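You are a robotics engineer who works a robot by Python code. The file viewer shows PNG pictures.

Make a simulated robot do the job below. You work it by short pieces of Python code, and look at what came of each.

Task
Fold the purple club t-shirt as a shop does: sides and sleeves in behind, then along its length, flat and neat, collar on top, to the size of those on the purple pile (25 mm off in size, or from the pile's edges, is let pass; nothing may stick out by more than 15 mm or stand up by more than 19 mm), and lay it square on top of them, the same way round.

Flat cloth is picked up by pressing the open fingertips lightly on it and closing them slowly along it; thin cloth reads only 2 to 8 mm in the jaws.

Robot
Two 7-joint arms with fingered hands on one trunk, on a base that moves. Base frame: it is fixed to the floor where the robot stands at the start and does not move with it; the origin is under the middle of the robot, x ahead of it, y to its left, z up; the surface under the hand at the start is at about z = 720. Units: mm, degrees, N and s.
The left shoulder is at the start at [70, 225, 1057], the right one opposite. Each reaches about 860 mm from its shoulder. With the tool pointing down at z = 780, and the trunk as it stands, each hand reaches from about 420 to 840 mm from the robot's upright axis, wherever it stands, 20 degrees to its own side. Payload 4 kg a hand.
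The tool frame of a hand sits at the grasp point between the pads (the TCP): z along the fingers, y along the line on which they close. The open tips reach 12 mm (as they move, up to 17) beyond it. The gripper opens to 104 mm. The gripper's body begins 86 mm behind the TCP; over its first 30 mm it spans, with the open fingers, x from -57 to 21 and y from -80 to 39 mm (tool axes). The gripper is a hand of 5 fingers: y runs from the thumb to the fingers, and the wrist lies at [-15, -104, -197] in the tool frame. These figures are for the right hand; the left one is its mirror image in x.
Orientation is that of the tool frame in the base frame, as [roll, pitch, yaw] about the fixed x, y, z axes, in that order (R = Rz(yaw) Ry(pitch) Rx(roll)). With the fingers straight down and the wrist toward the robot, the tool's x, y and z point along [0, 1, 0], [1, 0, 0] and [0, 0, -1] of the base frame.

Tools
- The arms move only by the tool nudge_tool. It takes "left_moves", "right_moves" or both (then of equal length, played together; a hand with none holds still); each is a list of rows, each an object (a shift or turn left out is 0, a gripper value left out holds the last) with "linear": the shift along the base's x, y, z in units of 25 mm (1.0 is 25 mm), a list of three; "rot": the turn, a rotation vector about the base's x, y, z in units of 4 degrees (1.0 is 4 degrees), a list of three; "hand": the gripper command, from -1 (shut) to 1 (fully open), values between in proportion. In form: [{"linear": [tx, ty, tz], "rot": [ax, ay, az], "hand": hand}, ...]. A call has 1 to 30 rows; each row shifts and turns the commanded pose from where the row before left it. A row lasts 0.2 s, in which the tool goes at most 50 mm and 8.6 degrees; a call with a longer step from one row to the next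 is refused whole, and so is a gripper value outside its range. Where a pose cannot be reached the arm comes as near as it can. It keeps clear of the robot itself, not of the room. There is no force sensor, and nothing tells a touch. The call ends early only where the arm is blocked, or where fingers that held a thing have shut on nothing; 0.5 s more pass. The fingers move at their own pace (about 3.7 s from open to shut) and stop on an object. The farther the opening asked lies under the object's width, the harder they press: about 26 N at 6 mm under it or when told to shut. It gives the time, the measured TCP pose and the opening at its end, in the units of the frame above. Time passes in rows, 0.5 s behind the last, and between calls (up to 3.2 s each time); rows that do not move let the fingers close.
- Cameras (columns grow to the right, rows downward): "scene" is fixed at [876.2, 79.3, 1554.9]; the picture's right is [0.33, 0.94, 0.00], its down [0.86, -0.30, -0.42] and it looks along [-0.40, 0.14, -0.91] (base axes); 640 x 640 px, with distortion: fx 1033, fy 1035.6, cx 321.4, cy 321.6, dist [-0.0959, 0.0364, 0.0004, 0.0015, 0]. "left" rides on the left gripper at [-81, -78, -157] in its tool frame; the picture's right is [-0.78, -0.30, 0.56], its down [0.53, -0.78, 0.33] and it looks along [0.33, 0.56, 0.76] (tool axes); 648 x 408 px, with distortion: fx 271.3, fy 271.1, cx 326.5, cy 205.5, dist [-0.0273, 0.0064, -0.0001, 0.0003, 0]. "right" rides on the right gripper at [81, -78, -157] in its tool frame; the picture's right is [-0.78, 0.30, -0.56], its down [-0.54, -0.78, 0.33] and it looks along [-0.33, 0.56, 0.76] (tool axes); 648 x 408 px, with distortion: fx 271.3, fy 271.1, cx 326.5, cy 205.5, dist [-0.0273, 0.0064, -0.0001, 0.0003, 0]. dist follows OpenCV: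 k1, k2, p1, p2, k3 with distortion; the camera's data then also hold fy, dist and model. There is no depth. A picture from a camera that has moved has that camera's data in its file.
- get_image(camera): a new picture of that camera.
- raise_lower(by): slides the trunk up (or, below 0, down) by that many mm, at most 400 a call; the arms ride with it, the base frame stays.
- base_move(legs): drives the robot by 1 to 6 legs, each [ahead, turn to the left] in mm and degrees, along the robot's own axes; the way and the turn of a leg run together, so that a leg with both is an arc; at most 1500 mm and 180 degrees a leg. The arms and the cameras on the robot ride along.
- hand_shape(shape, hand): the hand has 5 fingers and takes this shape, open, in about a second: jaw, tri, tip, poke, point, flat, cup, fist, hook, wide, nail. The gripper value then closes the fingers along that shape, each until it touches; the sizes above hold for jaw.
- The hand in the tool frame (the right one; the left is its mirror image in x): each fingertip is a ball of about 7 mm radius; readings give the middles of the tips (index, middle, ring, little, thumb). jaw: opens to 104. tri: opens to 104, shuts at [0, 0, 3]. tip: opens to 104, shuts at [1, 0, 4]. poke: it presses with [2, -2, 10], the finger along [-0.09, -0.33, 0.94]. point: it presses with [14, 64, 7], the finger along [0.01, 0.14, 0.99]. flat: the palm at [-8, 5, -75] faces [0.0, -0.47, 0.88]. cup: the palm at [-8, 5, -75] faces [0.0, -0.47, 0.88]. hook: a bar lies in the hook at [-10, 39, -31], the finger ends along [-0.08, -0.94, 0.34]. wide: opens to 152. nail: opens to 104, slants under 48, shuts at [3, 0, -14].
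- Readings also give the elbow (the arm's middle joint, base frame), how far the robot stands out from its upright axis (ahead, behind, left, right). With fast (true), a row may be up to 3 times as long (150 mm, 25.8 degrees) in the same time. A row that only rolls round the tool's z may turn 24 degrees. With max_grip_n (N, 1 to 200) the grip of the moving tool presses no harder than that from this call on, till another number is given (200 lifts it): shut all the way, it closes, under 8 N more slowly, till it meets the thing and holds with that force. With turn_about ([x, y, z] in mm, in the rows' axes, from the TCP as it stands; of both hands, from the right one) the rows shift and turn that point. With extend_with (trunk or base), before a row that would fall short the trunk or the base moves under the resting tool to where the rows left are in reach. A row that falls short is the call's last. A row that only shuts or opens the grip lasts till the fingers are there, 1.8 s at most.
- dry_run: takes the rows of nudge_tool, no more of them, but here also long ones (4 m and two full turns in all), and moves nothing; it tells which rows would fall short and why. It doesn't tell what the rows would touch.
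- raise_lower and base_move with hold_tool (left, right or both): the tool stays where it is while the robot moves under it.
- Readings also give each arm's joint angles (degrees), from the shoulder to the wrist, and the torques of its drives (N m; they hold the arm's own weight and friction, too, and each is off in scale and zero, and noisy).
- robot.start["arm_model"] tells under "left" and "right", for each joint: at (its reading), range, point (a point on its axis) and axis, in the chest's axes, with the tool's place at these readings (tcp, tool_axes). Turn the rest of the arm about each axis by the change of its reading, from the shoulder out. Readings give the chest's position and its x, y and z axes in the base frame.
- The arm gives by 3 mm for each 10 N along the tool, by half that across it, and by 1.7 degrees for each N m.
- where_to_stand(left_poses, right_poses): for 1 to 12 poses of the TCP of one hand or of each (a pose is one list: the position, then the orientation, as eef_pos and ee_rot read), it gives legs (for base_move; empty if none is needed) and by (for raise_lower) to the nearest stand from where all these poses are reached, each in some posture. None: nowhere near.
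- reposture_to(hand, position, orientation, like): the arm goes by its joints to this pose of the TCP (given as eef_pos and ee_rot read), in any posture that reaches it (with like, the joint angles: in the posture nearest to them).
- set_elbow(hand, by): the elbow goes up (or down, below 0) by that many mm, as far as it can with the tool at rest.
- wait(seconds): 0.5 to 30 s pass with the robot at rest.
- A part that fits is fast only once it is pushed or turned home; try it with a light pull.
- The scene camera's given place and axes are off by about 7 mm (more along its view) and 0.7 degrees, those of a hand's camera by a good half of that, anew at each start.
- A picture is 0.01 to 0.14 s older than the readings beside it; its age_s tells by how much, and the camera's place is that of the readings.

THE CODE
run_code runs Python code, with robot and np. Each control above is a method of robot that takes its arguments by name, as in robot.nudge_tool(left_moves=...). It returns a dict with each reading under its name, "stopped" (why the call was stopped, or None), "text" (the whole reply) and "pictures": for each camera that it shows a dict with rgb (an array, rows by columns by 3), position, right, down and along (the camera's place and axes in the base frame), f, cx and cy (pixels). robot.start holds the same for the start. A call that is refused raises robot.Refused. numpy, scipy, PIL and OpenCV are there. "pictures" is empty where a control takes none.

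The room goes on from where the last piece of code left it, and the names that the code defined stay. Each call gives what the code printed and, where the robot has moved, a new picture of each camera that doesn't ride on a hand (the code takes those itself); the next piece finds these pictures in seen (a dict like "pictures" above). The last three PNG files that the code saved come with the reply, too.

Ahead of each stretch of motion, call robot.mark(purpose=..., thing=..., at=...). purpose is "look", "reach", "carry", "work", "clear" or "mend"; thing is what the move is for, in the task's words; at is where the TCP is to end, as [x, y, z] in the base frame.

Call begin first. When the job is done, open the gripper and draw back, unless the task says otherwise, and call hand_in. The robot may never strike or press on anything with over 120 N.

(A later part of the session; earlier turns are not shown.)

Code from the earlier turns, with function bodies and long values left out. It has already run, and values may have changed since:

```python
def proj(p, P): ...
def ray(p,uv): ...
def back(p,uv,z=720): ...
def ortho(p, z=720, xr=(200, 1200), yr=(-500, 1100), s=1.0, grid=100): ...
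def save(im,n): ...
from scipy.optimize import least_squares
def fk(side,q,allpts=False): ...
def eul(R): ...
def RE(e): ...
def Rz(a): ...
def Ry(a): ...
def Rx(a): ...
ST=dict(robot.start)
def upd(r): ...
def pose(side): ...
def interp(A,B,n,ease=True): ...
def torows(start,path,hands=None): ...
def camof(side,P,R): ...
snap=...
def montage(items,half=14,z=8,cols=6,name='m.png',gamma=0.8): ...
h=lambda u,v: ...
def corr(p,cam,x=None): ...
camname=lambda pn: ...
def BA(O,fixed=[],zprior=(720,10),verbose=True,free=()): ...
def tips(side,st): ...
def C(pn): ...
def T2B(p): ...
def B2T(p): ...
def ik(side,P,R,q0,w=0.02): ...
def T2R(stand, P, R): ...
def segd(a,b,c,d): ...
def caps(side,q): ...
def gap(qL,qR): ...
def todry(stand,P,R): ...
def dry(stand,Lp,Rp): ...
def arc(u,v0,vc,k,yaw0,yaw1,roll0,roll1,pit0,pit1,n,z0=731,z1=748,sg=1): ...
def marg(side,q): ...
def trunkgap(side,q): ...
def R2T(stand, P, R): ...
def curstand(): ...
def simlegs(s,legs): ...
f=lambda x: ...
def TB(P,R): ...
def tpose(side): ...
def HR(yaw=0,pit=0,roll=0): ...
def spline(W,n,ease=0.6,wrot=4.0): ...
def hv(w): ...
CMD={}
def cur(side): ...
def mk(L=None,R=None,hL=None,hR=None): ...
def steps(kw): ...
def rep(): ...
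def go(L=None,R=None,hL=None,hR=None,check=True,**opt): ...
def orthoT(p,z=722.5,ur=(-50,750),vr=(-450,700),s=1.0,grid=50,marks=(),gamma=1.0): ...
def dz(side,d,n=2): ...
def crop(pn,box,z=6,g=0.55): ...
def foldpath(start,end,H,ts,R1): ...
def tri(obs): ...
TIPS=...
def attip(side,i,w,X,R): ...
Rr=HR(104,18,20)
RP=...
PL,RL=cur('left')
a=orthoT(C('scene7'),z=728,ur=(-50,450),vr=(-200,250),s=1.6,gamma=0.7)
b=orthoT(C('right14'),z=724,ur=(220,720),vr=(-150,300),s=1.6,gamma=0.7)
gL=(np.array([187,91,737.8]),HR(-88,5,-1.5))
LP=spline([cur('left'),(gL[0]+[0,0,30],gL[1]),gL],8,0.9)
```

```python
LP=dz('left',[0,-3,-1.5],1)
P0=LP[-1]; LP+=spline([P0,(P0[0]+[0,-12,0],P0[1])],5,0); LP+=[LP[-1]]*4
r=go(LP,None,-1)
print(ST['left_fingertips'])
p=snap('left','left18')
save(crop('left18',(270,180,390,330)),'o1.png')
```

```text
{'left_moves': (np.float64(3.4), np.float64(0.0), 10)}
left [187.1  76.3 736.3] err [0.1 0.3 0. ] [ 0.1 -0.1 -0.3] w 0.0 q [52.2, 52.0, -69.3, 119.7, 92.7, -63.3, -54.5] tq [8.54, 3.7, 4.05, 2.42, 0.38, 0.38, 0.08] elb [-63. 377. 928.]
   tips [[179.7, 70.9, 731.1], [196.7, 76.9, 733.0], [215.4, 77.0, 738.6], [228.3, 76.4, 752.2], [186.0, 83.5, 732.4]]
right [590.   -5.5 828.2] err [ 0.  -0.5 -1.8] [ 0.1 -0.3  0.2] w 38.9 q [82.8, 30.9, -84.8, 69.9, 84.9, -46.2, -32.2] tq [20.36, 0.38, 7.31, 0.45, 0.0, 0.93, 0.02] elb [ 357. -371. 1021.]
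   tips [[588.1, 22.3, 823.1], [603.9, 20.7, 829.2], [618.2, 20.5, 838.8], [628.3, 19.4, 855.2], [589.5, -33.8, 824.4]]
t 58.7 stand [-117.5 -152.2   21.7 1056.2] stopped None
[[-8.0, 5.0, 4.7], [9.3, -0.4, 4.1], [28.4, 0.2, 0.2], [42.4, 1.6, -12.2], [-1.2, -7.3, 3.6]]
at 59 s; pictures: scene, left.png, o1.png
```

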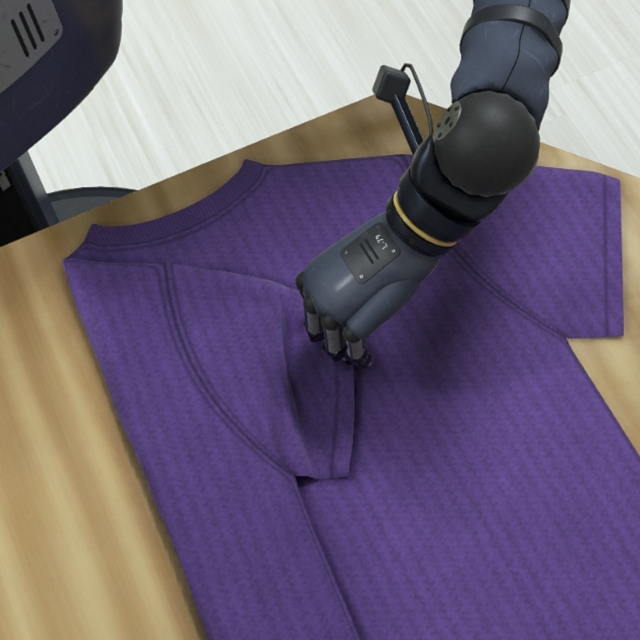

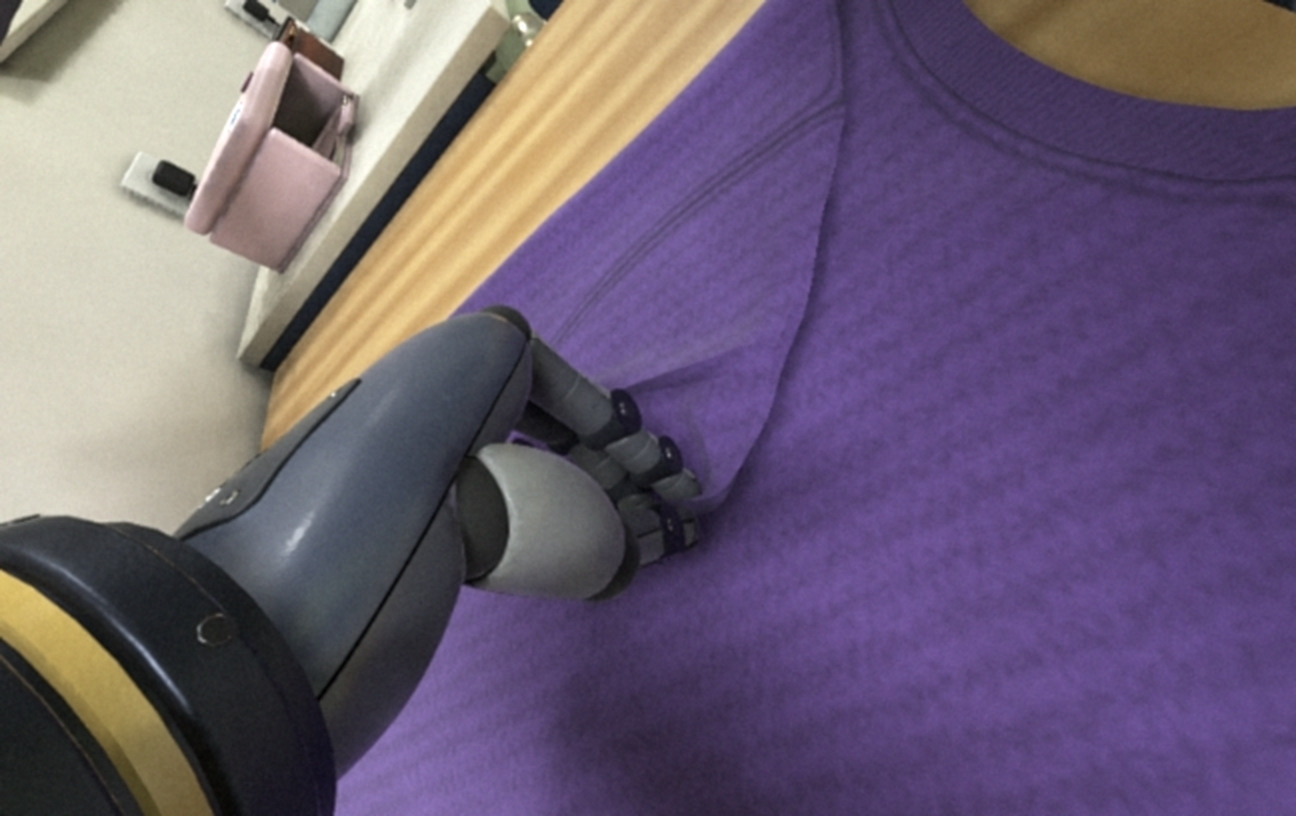

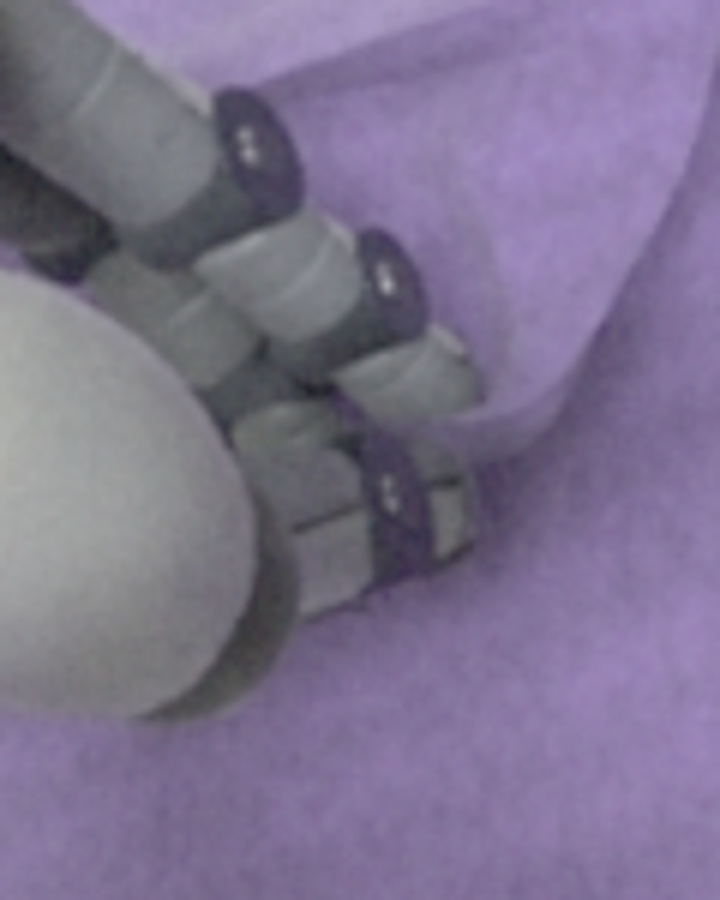

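```python
P0,Ra=cur('left')
LP=spline([(P0,Ra),(P0+[-6,6,16],HR(-92,5,-12)),(np.array([165,103,749.]),HR(-100,5,-28))],8,0.7)
robot.mark(purpose='mend',thing='draw the right sleeve of the purple t-shirt flat',at=T2B(LP[-1][0]).tolist())
r=go(LP)
p=snap('left','left19'); p=snap('scene','scene8',False)
save(orthoT(C('scene8'),z=728,ur=(-50,450),vr=(-200,250),s=1.8,gamma=0.7),'o1.png')
```

```text
{'left_moves': (np.float64(7.0), np.float64(4.8), 8)}
left [165.6 102.9 748.1] err [ 0.6 -0.1 -0.9] [ 0.1  0.  -0.1] w 0.0 q [40.9, 57.5, -59.9, 106.1, 127.6, -70.2, -97.0] tq [8.32, 6.02, 4.61, 2.65, 0.81, -0.07, 0.1] elb [-111.  380.  919.]
   tips [[158.5, 94.9, 746.4], [173.5, 100.4, 746.0], [193.4, 99.3, 752.5], [205.9, 102.2, 766.2], [166.6, 107.9, 742.7]]
right [590.   -5.4 828.2] err [ 0.  -0.4 -1.8] [ 0.1 -0.3  0.2] w 38.9 q [82.7, 30.9, -84.8, 69.9, 84.9, -46.1, -32.2] tq [20.35, 0.21, 7.07, 0.6, -0.03, 0.84, 0.02] elb [ 357. -371. 1022.]
   tips [[588.1, 22.4, 823.1], [603.9, 20.8, 829.2], [618.2, 20.6, 838.8], [628.3, 19.5, 855.2], [589.5, -33.7, 824.4]]
t 60.7 stand [-117.5 -152.2   21.7 1057. ] stopped None
at 61 s; pictures: scene, left.png, o1.png
```

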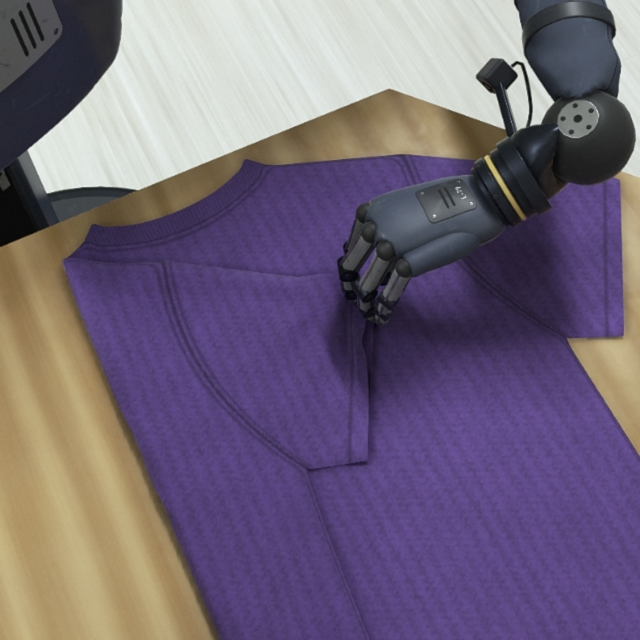

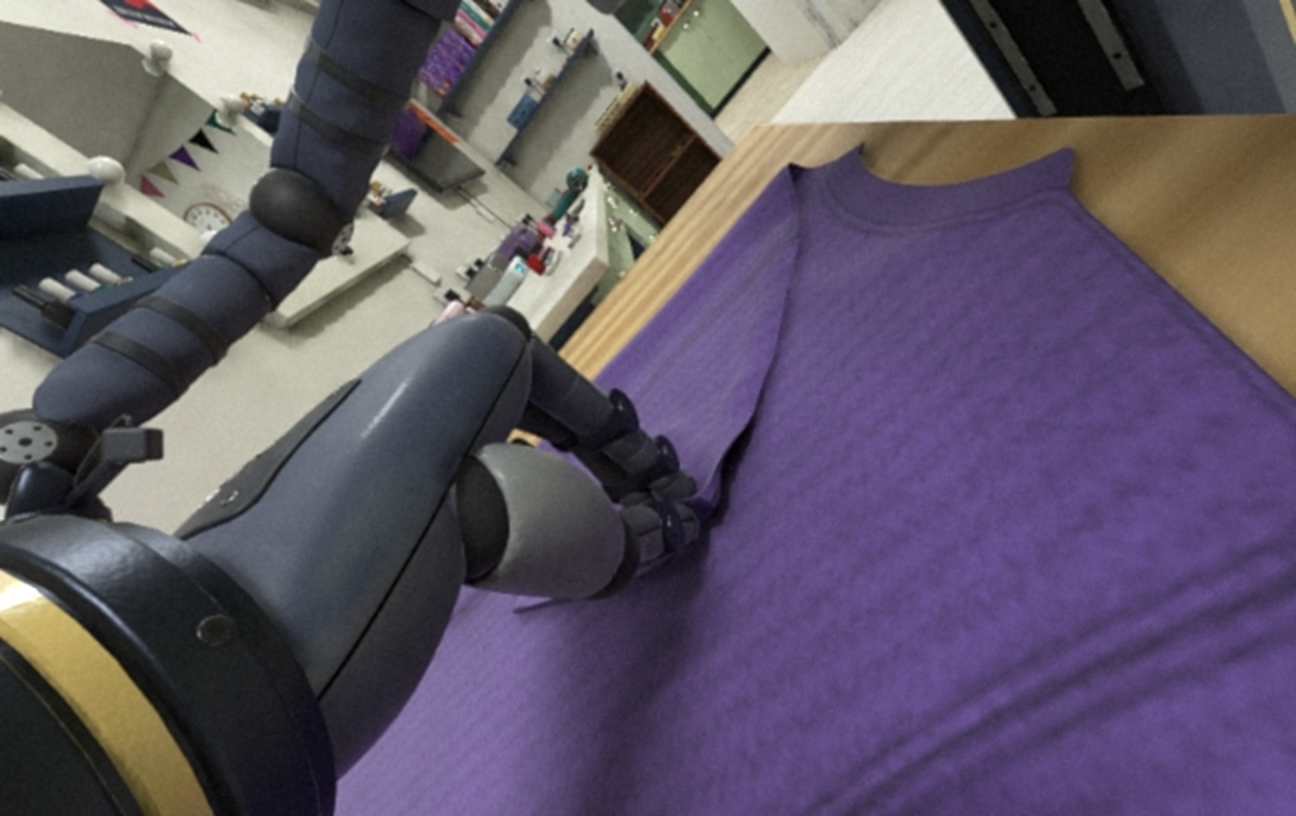

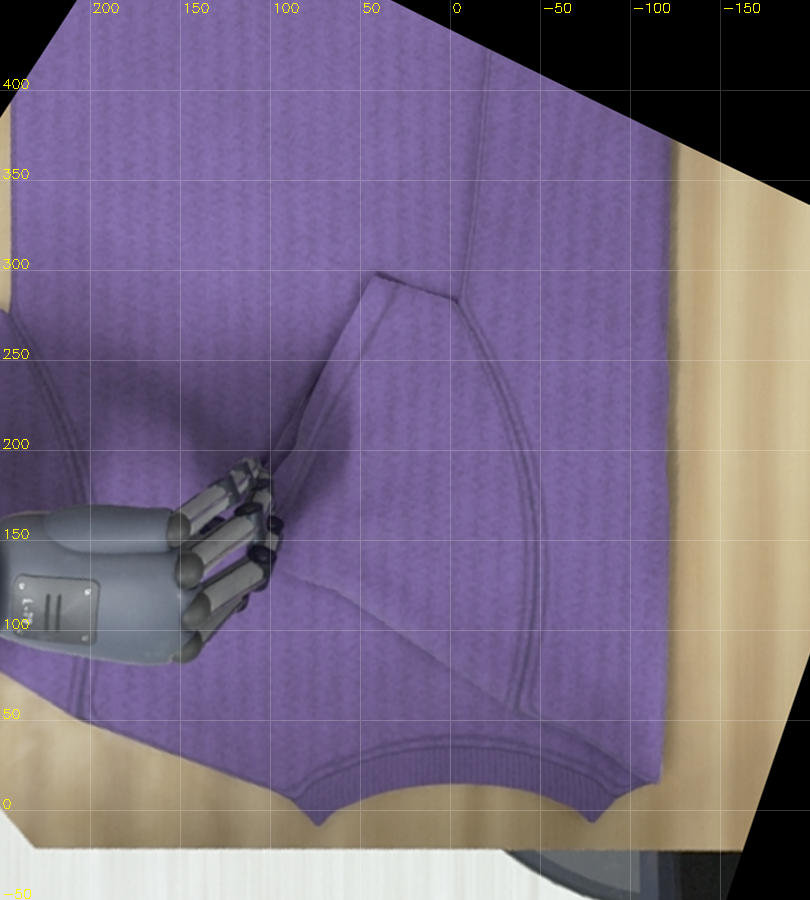

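```python
PL,RL=cur('left')
LP=spline([(PL,RL),(PL+[0,6,5],RL)],4,0)+spline([(PL+[0,6,5],RL),(PL+[0,35,30],RL),(np.array([200,240,880.]),HR(-45,10,0))],11,0.5)
RP=spline([cur('right'),(np.array([360,-100,900.]),HR(70,5,0))],15,0.7)
robot.mark(purpose='clear',thing='the folded right side of the purple t-shirt',at=T2B(LP[-1][0]).tolist())
r=go(LP,RP,hv(27),hv(27))
p=snap('scene','scene9',False); p=snap('right','right15'); p=snap('left','left20')
s0=curstand(); goal=np.array([-117,165,-21.])
def L3(x): return [[-150,32],[float(x[0]),float(x[1])],[90,float(goal[2]-s0[2]-32-x[1])]]
x=least_squares(lambda x:simlegs(s0,L3(x))[:2]-goal[:2],[330,5]).x; legs=L3(x); print(legs)
def colclear(s0,legs):
    m=-1e9;s=np.array(s0[:3])
    for l,t in legs:
        for f in np.linspace(0,1,21):
            a=simlegs(s,[[l*f,t*f]]); c=np.array([[-45,100,0],[-45,-100,0],[-190,100,0],[-190,-100,0]])@Rz(a[2]).T+[a[0],a[1],0]; m=max(m,c[:,0].max())
        s=simlegs(s,[[l,t]]); print(s.round())
    return m
print('column max u',colclear(s0,legs))
```

```text
{'left_moves': (np.float64(23.1), np.float64(7.9), 15), 'right_moves': (np.float64(24.1), np.float64(2.0), 15)}
left [200.9 240.  878.9] err [ 0.9  0.  -1.1] [-0.2  0.1 -0.2] w 28.2 q [56.6, 80.4, -52.8, 122.6, 104.2, -54.5, -33.3] tq [5.92, 6.46, 5.02, -0.4, 0.22, 0.95, 0.02] elb [-193.  405. 1029.]
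   tips [[211.8, 220.3, 877.9], [223.7, 233.0, 879.1], [234.4, 244.5, 884.9], [243.9, 253.8, 899.2], [187.1, 254.4, 873.2]]
right [360.  -99.8 898.3] err [ 0.   0.2 -1.7] [ 0.  -0.2  0.2] w 26.1 q [90.5, 57.1, -83.3, 127.0, 75.0, -61.2, 24.1] tq [12.38, -0.58, 6.37, -1.1, -0.39, 0.76, -0.02] elb [ 310. -513. 1061.]
   tips [[361.2, -79.2, 894.9], [378.1, -84.6, 895.9], [393.6, -89.7, 901.5], [406.6, -92.0, 914.8], [353.2, -119.8, 894.4]]
t 64.3 stand [-117.5 -152.2   21.7 1057.5] stopped None
[[-150, 32], [377.20068895421446, 52.38905198445762], [90, -127.0502087274864]]
[-235. -243.   54.]
[-171.  116.  106.]
[-117.  165.  -21.]
column max u -21.917231674526676
at 64 s; pictures: scene, right.png, left.png
```

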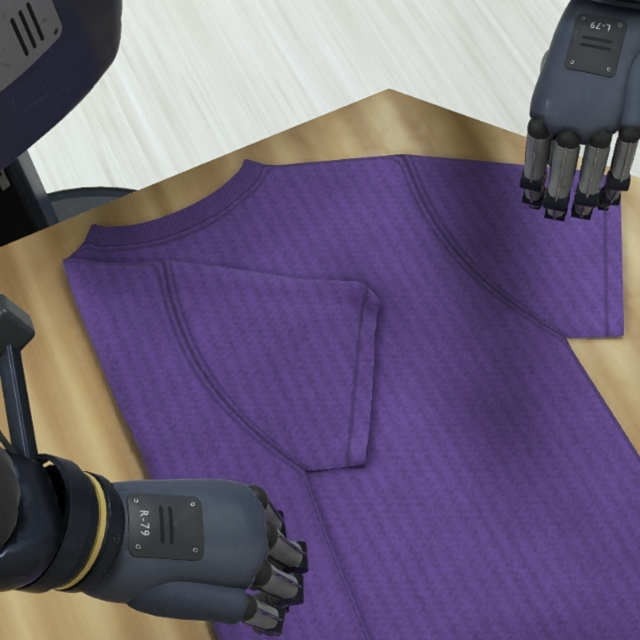

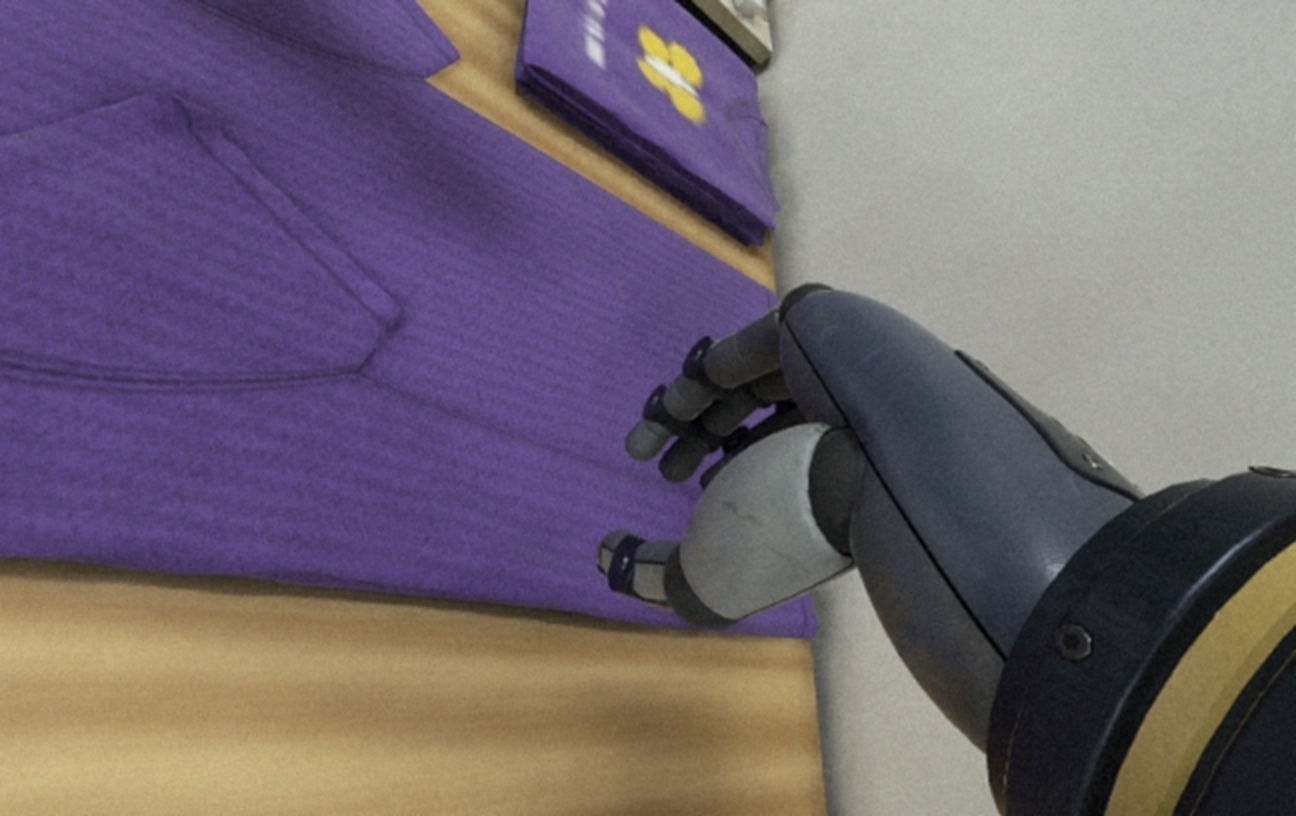

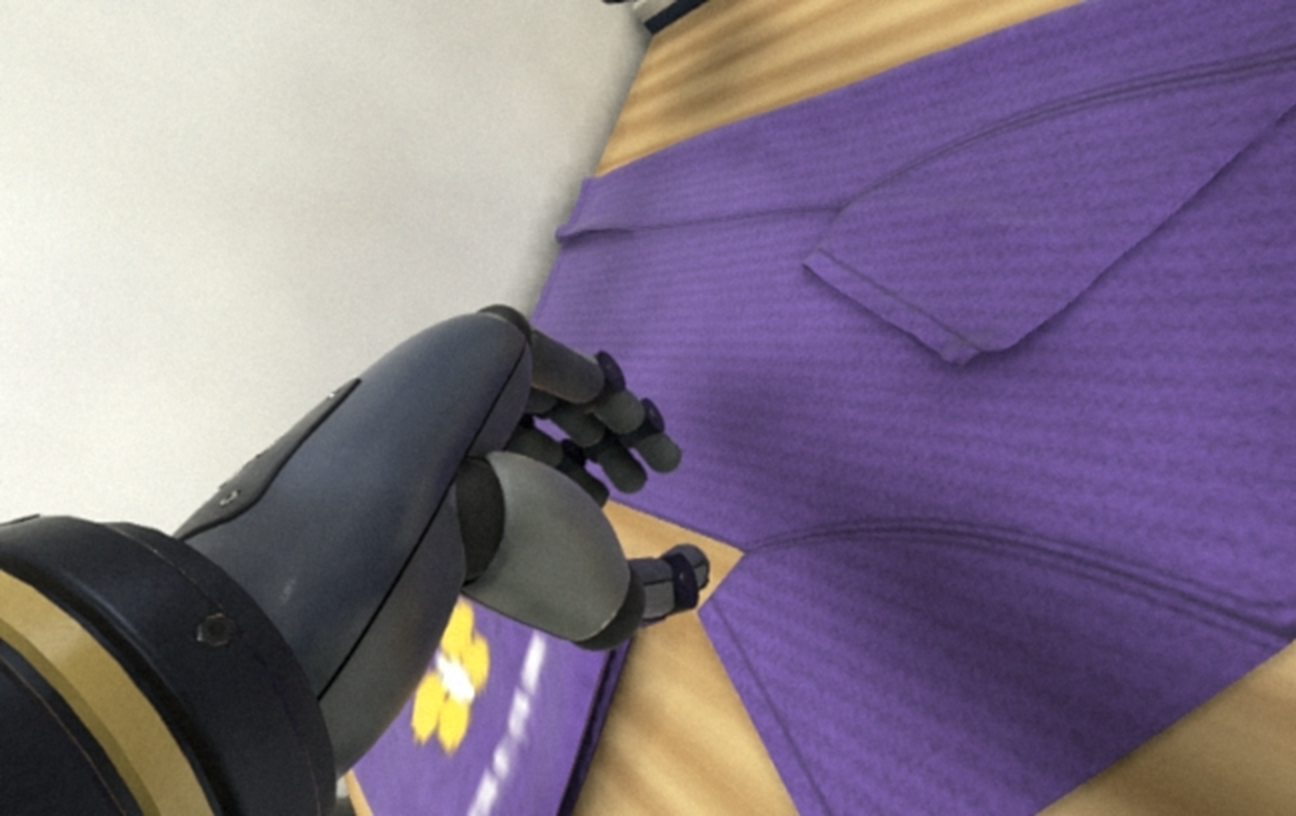

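```python
a=orthoT(C('right15'),z=727,ur=(100,720),vr=(-200,300),s=1.4,gamma=0.7)
b=orthoT(C('left20'),z=731,ur=(100,720),vr=(-200,300),s=1.4,gamma=0.7)
save(np.hstack([a,b]),'o1.png')
def L4(x): return [[-160,0],[60,float(x[1])],[float(x[0]),0],[70,float(goal[2]-s0[2]-x[1])]]
x=least_squares(lambda x:simlegs(s0,L4(x))[:2]-goal[:2],[330,50]).x; legs=L4(x); print(legs)
print('column max u',colclear(s0,legs))
```

```text
[[-160, 0], [60, 57.340094601071385], [307.79497127420746, 0], [70, -100.00125134410015]]
[-266. -211.   22.]
[-229. -167.   79.]
[-171.  135.   79.]
[-117.  165.  -21.]
column max u -81.16504559717154
at 64 s; pictures: o1.png
```

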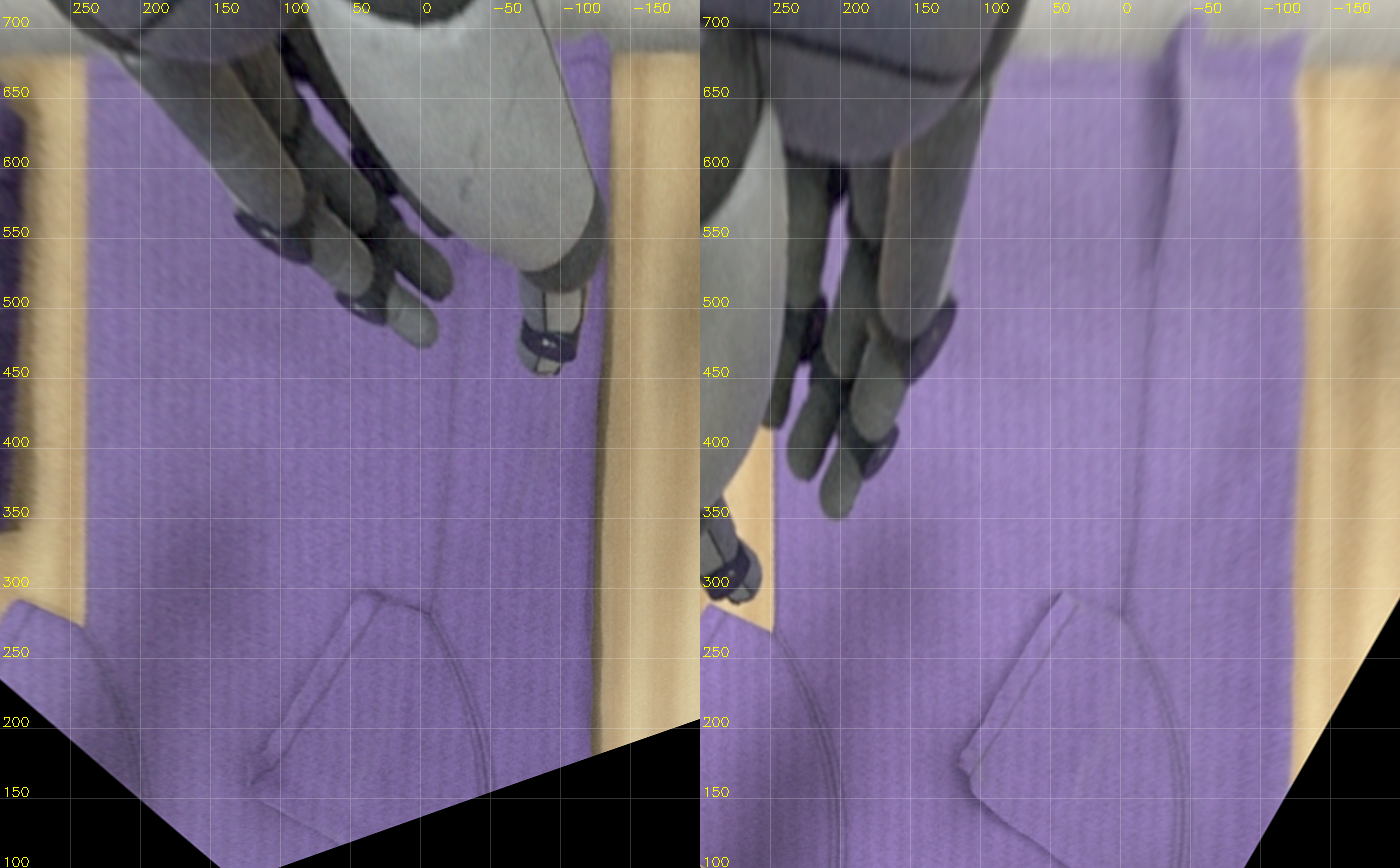

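```python
robot.mark(purpose='reach',thing='the left side and sleeve of the purple t-shirt',at=T2B([645,220,733]).tolist())
r=upd(robot.base_move(legs=legs)); CMD.clear(); rep()
p=snap('right','right16'); p=snap('left','left21')
```

```text
left [389.7 226.4 878.9]  w 28.2 q [56.4, 80.6, -52.6, 122.8, 104.2, -54.4, -33.5] tq [5.72, 6.52, 5.51, -0.38, 0.24, 0.93, 0.03] elb [ 219.  619. 1029.]
   tips [[383.9, 204.6, 877.9], [401.3, 205.5, 879.1], [416.9, 206.5, 885.0], [430.2, 206.6, 899.4], [389.7, 246.4, 873.1]]
right [ 268.9 -129.9  898.4]  w 26.1 q [90.4, 57.1, -83.2, 127.1, 74.8, -61.5, 24.6] tq [13.61, -0.73, 6.35, -0.91, -0.4, 0.57, 0.01] elb [ -53. -393. 1061.]
   tips [[284.1, -115.9, 895.0], [292.5, -131.6, 896.0], [300.0, -146.1, 901.5], [307.8, -156.8, 914.8], [250.1, -139.4, 894.5]]
t 74.1 stand [-113.   161.4  -22.1 1057.4] stopped None
at 74 s; pictures: scene, right.png, left.png
```

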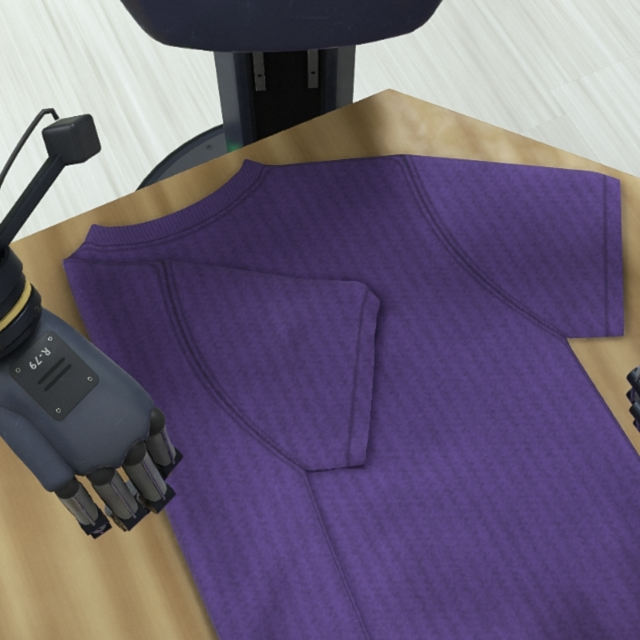

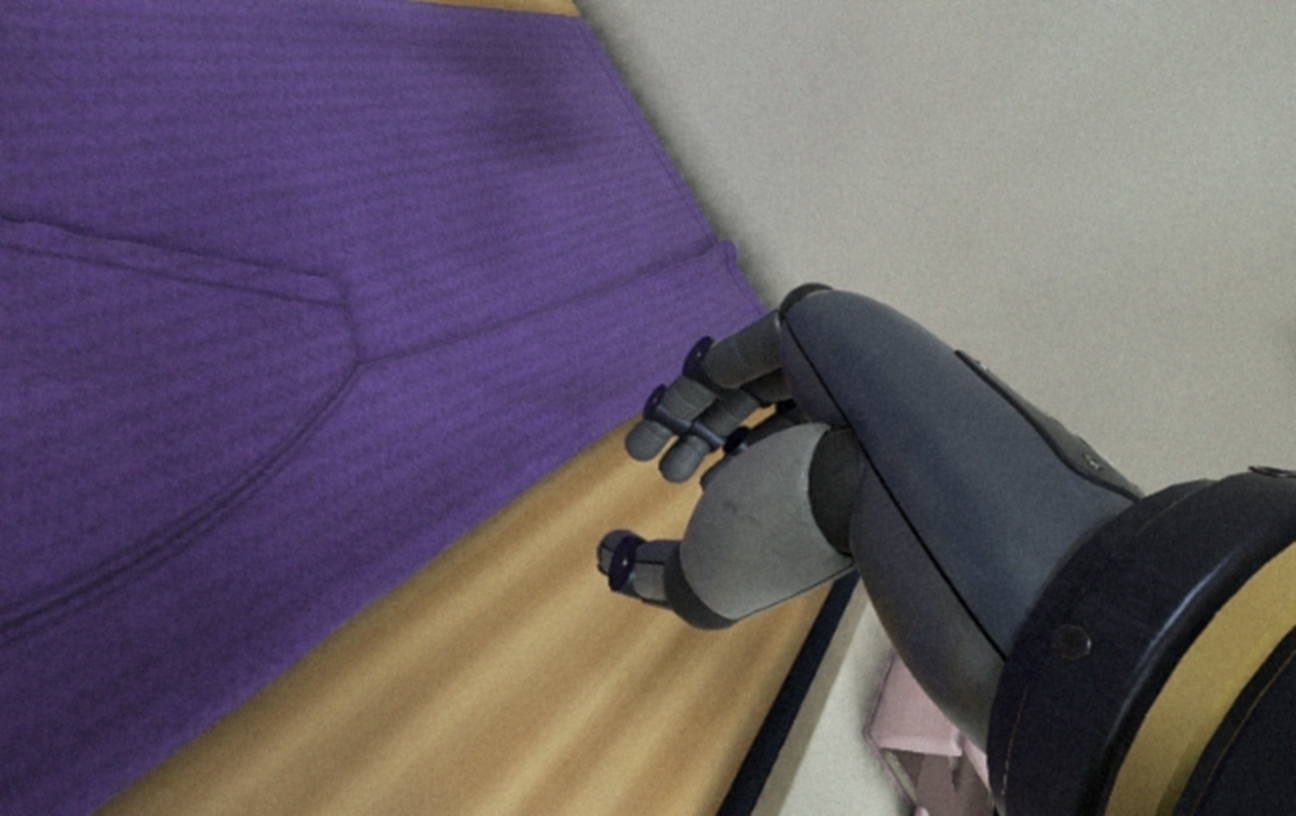

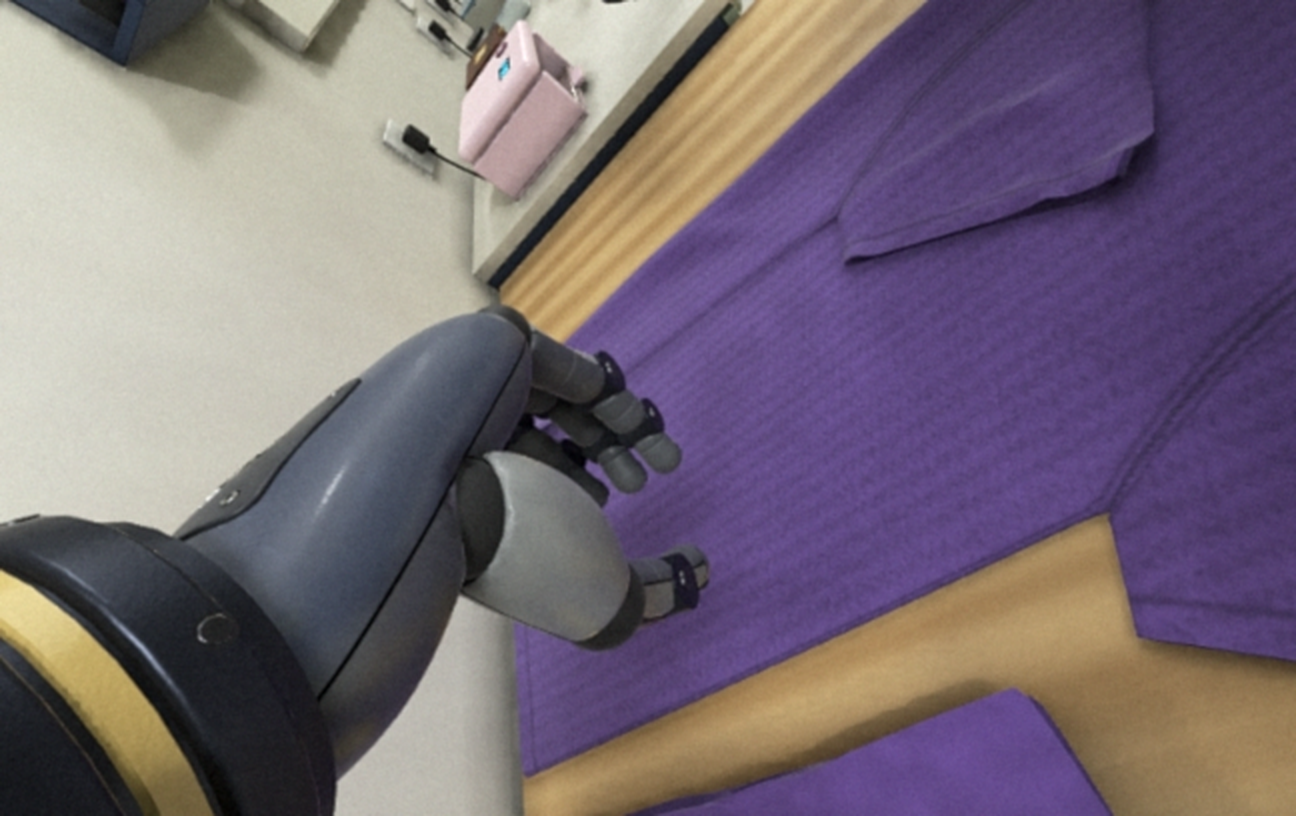

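```python
p=snap('scene','scene10',False)
print('left21',B2T(back(C('left21'),[h(524,777),h(800,652),h(1108,514),h(1138,637)],722.5)).round(1).tolist())
print('scene',B2T(back(C('scene10'),[(619,178.5),(623.5,335),(567,338)],722.5)).round(1).tolist())
print(ST['left_fingertips'],ST['right_fingertips'])
def level(side,w,yaw,pit,d=0.7):
    T=TIPS[side](w)
    f=lambda a:[(HR(yaw,pit,a[0])@T[0])[2]-(HR(yaw,pit,a[0])@T[4])[2]-d]
    return HR(yaw,pit,least_squares(f,[0.]).x[0])
RL=level('left',27,-90,16); RR=level('right',27,88,9)
gL=attip('left',4,27,[650,241.5,726.2],RL); gR=attip('right',0,27,[164,372,726.8],RR)
print(gL[0],gR[0],(gL[0]+TIPS['left'](27)@RL.T).round(1),(gR[0]+TIPS['right'](27)@RR.T).round(1))
LP=spline([cur('left'),(gL[0]+[-25,-3,60],RL),(gL[0]+[0,0,12],RL)],14,0.7)
RP=spline([cur('right'),(np.array([240,60,850.]),HR(55,5)),(np.array([190,290,795.]),HR(82,8,2)),(gR[0]+[0,0,14],RR)],21,0.6)
LP+= [LP[-1]]*7
LP+=spline([LP[-1],gL],4,0.8); RP+=spline([RP[-1],gR],4,0.8)
print(steps(mk(LP,RP)),robot.dry_run(**mk(LP,RP))['text'])
FL=foldpath((gL[0]+[0,-11,3],RL),[650,85,747],38,np.linspace(0,1,7)[1:],HR(-90,24,42)); FR=foldpath((gR[0]+[0,-11,3],RR),[168,-25,751],150,np.linspace(0,1,7)[1:],HR(88,5,42))
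print(robot.dry_run(**mk(LP[::3]+[gL]+FL,RP[::3]+[gR]+FR))['text'])
```

```text
left21 [[691.8, 249.3, 722.5], [436.7, 248.4, 722.5], [276.8, 250.2, 722.5], [296.5, 294.9, 722.5]]
scene [[159.7, 378.7, 722.5], [295.1, 294.5, 722.5], [275.6, 248.5, 722.5]]
[[-6.4, 21.5, 3.0], [11.0, 20.9, 3.8], [27.3, 20.8, -0.2], [42.2, 22.6, -12.7], [-0.2, -20.5, 3.2]] [[6.2, 19.7, 3.5], [-11.6, 20.4, 4.0], [-28.3, 20.9, -0.1], [-42.4, 23.6, -12.2], [0.0, -21.2, 3.3]]
[649.17308793 220.28786194 730.73997967] [168.36144649 351.04824965 730.4785788 ] [[644.7 199.4 726.9]
 [660.9 199.8 731.6]
 [675.5 200.4 739.6]
 [686.7 199.7 756.7]
 [650.  241.5 726.2]] [[164.  372.  726.8]
 [180.6 371.2 729.7]
 [196.1 370.3 735.7]
 [209.4 370.8 751.4]
 [168.1 329.8 726.1]]
{'left_moves': (np.float64(30.3), np.float64(1.1), 25), 'right_moves': (np.float64(34.3), np.float64(4.6), 25)} every row is in reach
left fingertips at the last pose, as now bent (base frame): [[986.0, 397.0, 727.0], [1002.0, 399.0, 732.0], [1016.0, 402.0, 740.0], [1027.0, 402.0, 757.0], [986.0, 439.0, 727.0]]
right fingertips at the last pose, as now bent (base frame): [[488.0, 511.0, 727.0], [505.0, 513.0, 730.0], [521.0, 515.0, 737.0], [534.0, 517.0, 751.0], [497.0, 471.0, 726.0]]
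every row is in reach
left fingertips at the last pose, as now bent (base frame): [[1002.0, 273.0, 729.0], [1018.0, 270.0, 734.0], [1032.0, 265.0, 741.0], [1042.0, 252.0, 753.0], [1004.0, 302.0, 759.0]]
right fingertips at the last pose, as now bent (base frame): [[532.0, 136.0, 761.0], [549.0, 136.0, 762.0], [566.0, 135.0, 766.0], [581.0, 129.0, 777.0], [541.0, 105.0, 735.0]]
at 74 s; pictures: scene
```

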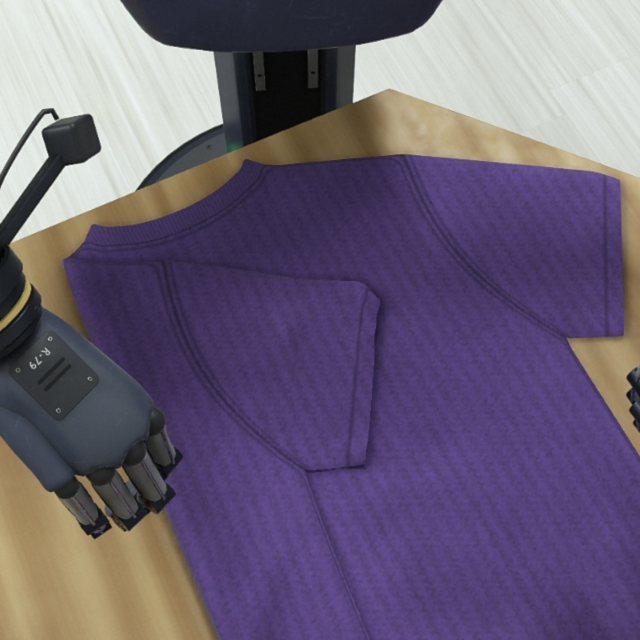

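```python
RL=level('left',27,-90,16,1.0); RR=level('right',27,88,9,0.9)
RL=HR(-90,16,-3.7); RR=HR(88,9,3.2)
gL=attip('left',4,27,[650,242.5,726.6],RL); gR=attip('right',0,27,[164,371,726.6],RR)
LP=spline([cur('left'),(gL[0]+[-25,-3,60],RL),(gL[0]+[0,0,12],RL)],18,0.7)
RP=spline([cur('right'),(np.array([240,60,850.]),HR(55,5)),(np.array([190,290,795.]),HR(82,8,2)),(gR[0]+[0,0,14],RR)],21,0.6)
LP+= [LP[-1]]*3
LP+=spline([LP[-1],gL],5,0.8); RP+=spline([RP[-1],gR],5,0.8)
robot.mark(purpose='reach',thing='the left side and sleeve of the purple t-shirt',at=T2B(gL[0]).tolist())
r=go(LP,RP)
print(ST['left_fingertips'],ST['right_fingertips'])
p=snap('right','right17'); p=snap('left','left22')
```

```text
{'left_moves': (np.float64(23.5), np.float64(0.9), 26), 'right_moves': (np.float64(34.3), np.float64(4.5), 26)}
left [648.5 220.6 733.7] err [-0.6 -0.7  2.8] [ 0.2 -0.   0.1] w 28.3 q [59.6, 43.2, -54.3, 53.9, 98.7, -59.2, -78.7] tq [11.58, 3.54, 3.06, 2.31, 0.15, 0.37, 0.15] elb [324. 459. 940.]
   tips [[644.1, 199.7, 729.2], [660.2, 199.7, 734.3], [674.8, 200.3, 742.7], [685.6, 199.5, 758.9], [649.2, 242.0, 729.6]]
right [167.4 350.3 734.2] err [-1.   0.2  3.8] [-0.1 -0.  -0.2] w 26.9 q [51.9, -14.8, -92.7, 101.3, 44.7, -63.4, 1.2] tq [8.94, -6.07, 3.57, 1.89, -0.09, 0.28, 0.04] elb [135. -70. 863.]
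   tips [[162.6, 370.4, 731.0], [180.2, 370.3, 733.3], [196.1, 369.8, 739.9], [208.2, 371.2, 754.2], [167.7, 328.1, 730.4]]
t 79.6 stand [-113.   161.4  -22.  1057.4] stopped None
[[-5.9, 20.6, 4.3], [11.0, 20.9, 3.8], [27.3, 20.8, -0.2], [42.2, 22.6, -12.7], [-0.1, -21.6, 2.9]] [[6.2, 19.7, 3.5], [-11.6, 20.4, 4.0], [-28.3, 20.9, -0.1], [-42.4, 23.6, -12.2], [-0.8, -22.4, 2.6]]
at 80 s; pictures: scene, right.png, left.png
```

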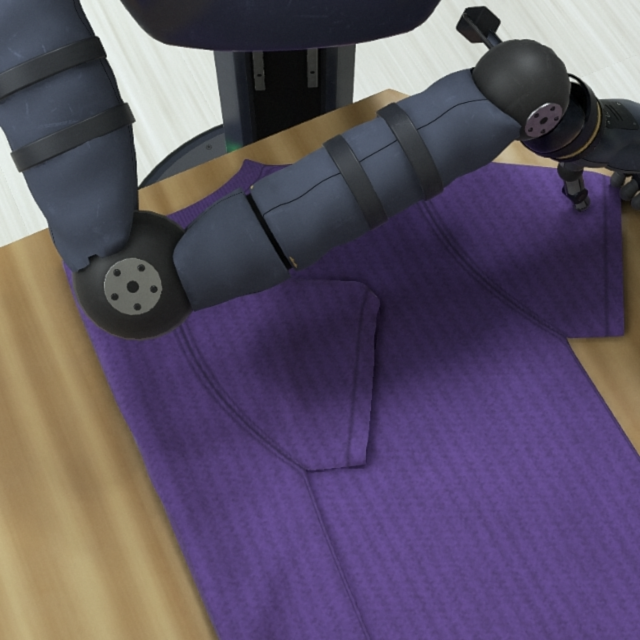

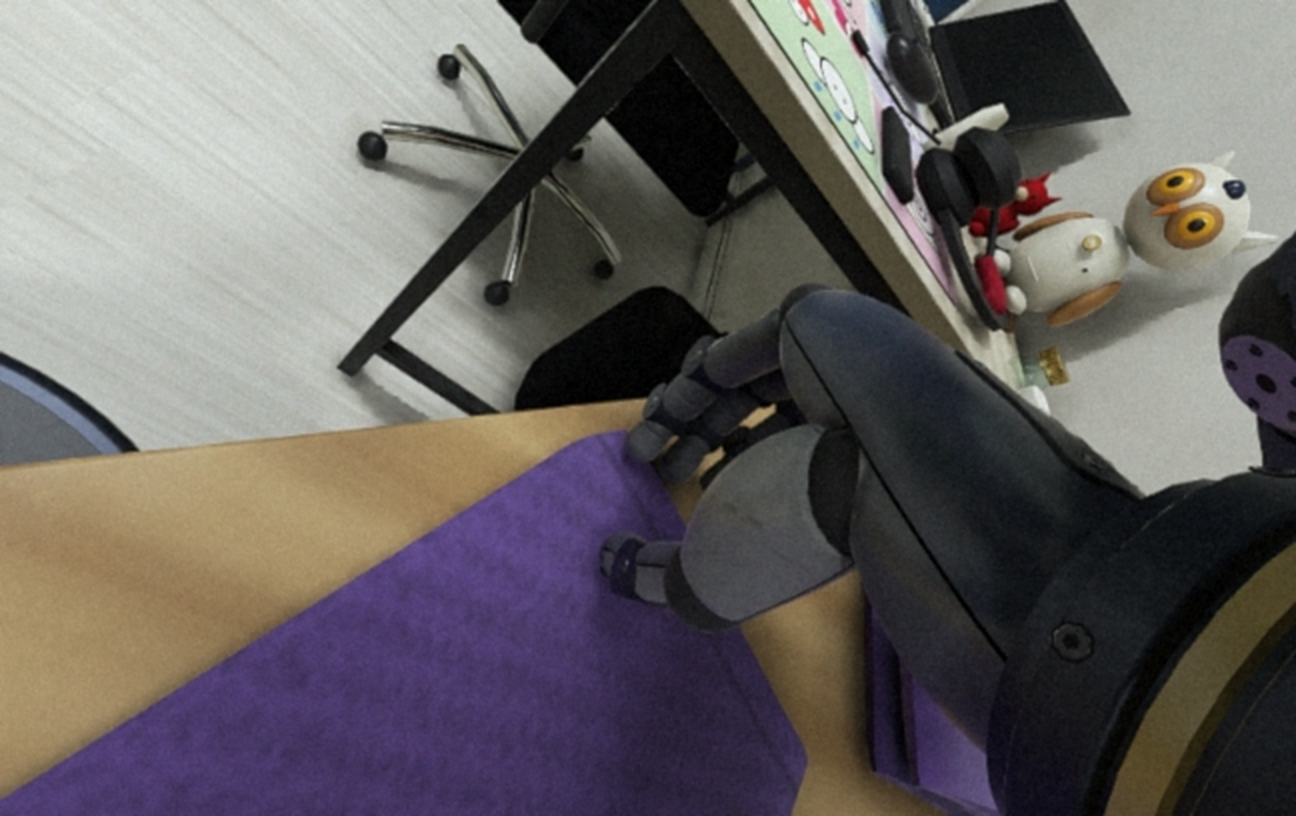

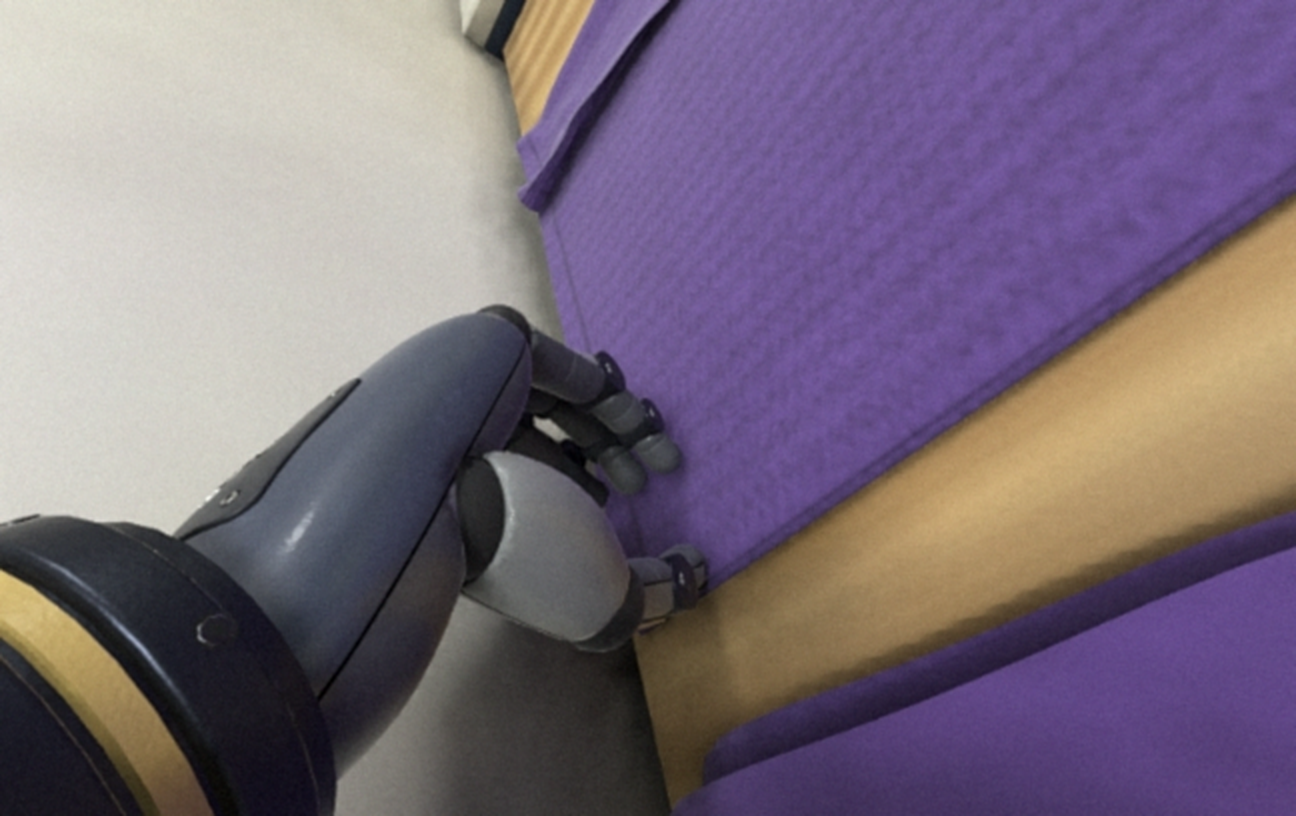

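```python
LP=dz('left',[0,-11,0],5); RP=dz('right',[0,-11,0.5],5); LP+= [LP[-1]]*4; RP+=[RP[-1]]*4
robot.mark(purpose='work',thing='pinch the left side and sleeve of the purple t-shirt',at=T2B(LP[-1][0]).tolist())
r=go(LP,RP,-1,-1)
print(ST['left_fingertips'],ST['right_fingertips'])
p=snap('right','right18',False); p=snap('left','left23',False)
save(np.hstack([crop('right18',(250,180,370,330)),crop('left23',(280,180,400,330))]),'o1.png')
```

```text
{'left_moves': (np.float64(2.2), np.float64(0.0), 9), 'right_moves': (np.float64(2.2), np.float64(0.0), 9)}
left [648.8 209.1 735. ] err [-0.4 -1.2  4.1] [-0.2 -0.3  0. ] w 0.0 q [59.9, 42.2, -54.3, 54.0, 98.0, -58.6, -77.8] tq [11.55, 4.7, 2.67, 2.01, 0.0, 0.23, 0.06] elb [325. 453. 939.]
   tips [[644.3, 203.1, 729.0], [659.2, 206.2, 734.2], [674.2, 209.9, 742.7], [686.2, 209.0, 759.3], [649.2, 217.0, 730.6]]
right [167.8 339.  733.8] err [-0.5 -0.1  2.9] [ 0.  -0.1 -0.3] w 0.0 q [52.2, -12.8, -92.4, 103.2, 45.1, -63.4, 1.0] tq [8.66, -4.98, 4.12, 2.29, -0.3, 0.46, -0.04] elb [133. -81. 862.]
   tips [[163.0, 338.9, 729.7], [176.3, 343.1, 729.0], [195.2, 336.4, 737.6], [207.5, 338.3, 752.4], [167.9, 333.1, 731.0]]
t 81.6 stand [-113.   161.4  -22.  1057.2] stopped None
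[[-6.1, 5.5, 4.9], [9.7, 2.8, 3.9], [26.6, -0.3, -0.3], [42.7, 1.7, -12.7], [-0.7, -8.2, 3.8]] [[5.4, -0.5, 3.3], [-7.4, 4.2, 6.3], [-27.7, -1.2, 0.5], [-42.1, 2.1, -12.1], [0.1, -6.0, 2.4]]
at 82 s; pictures: scene, o1.png
```

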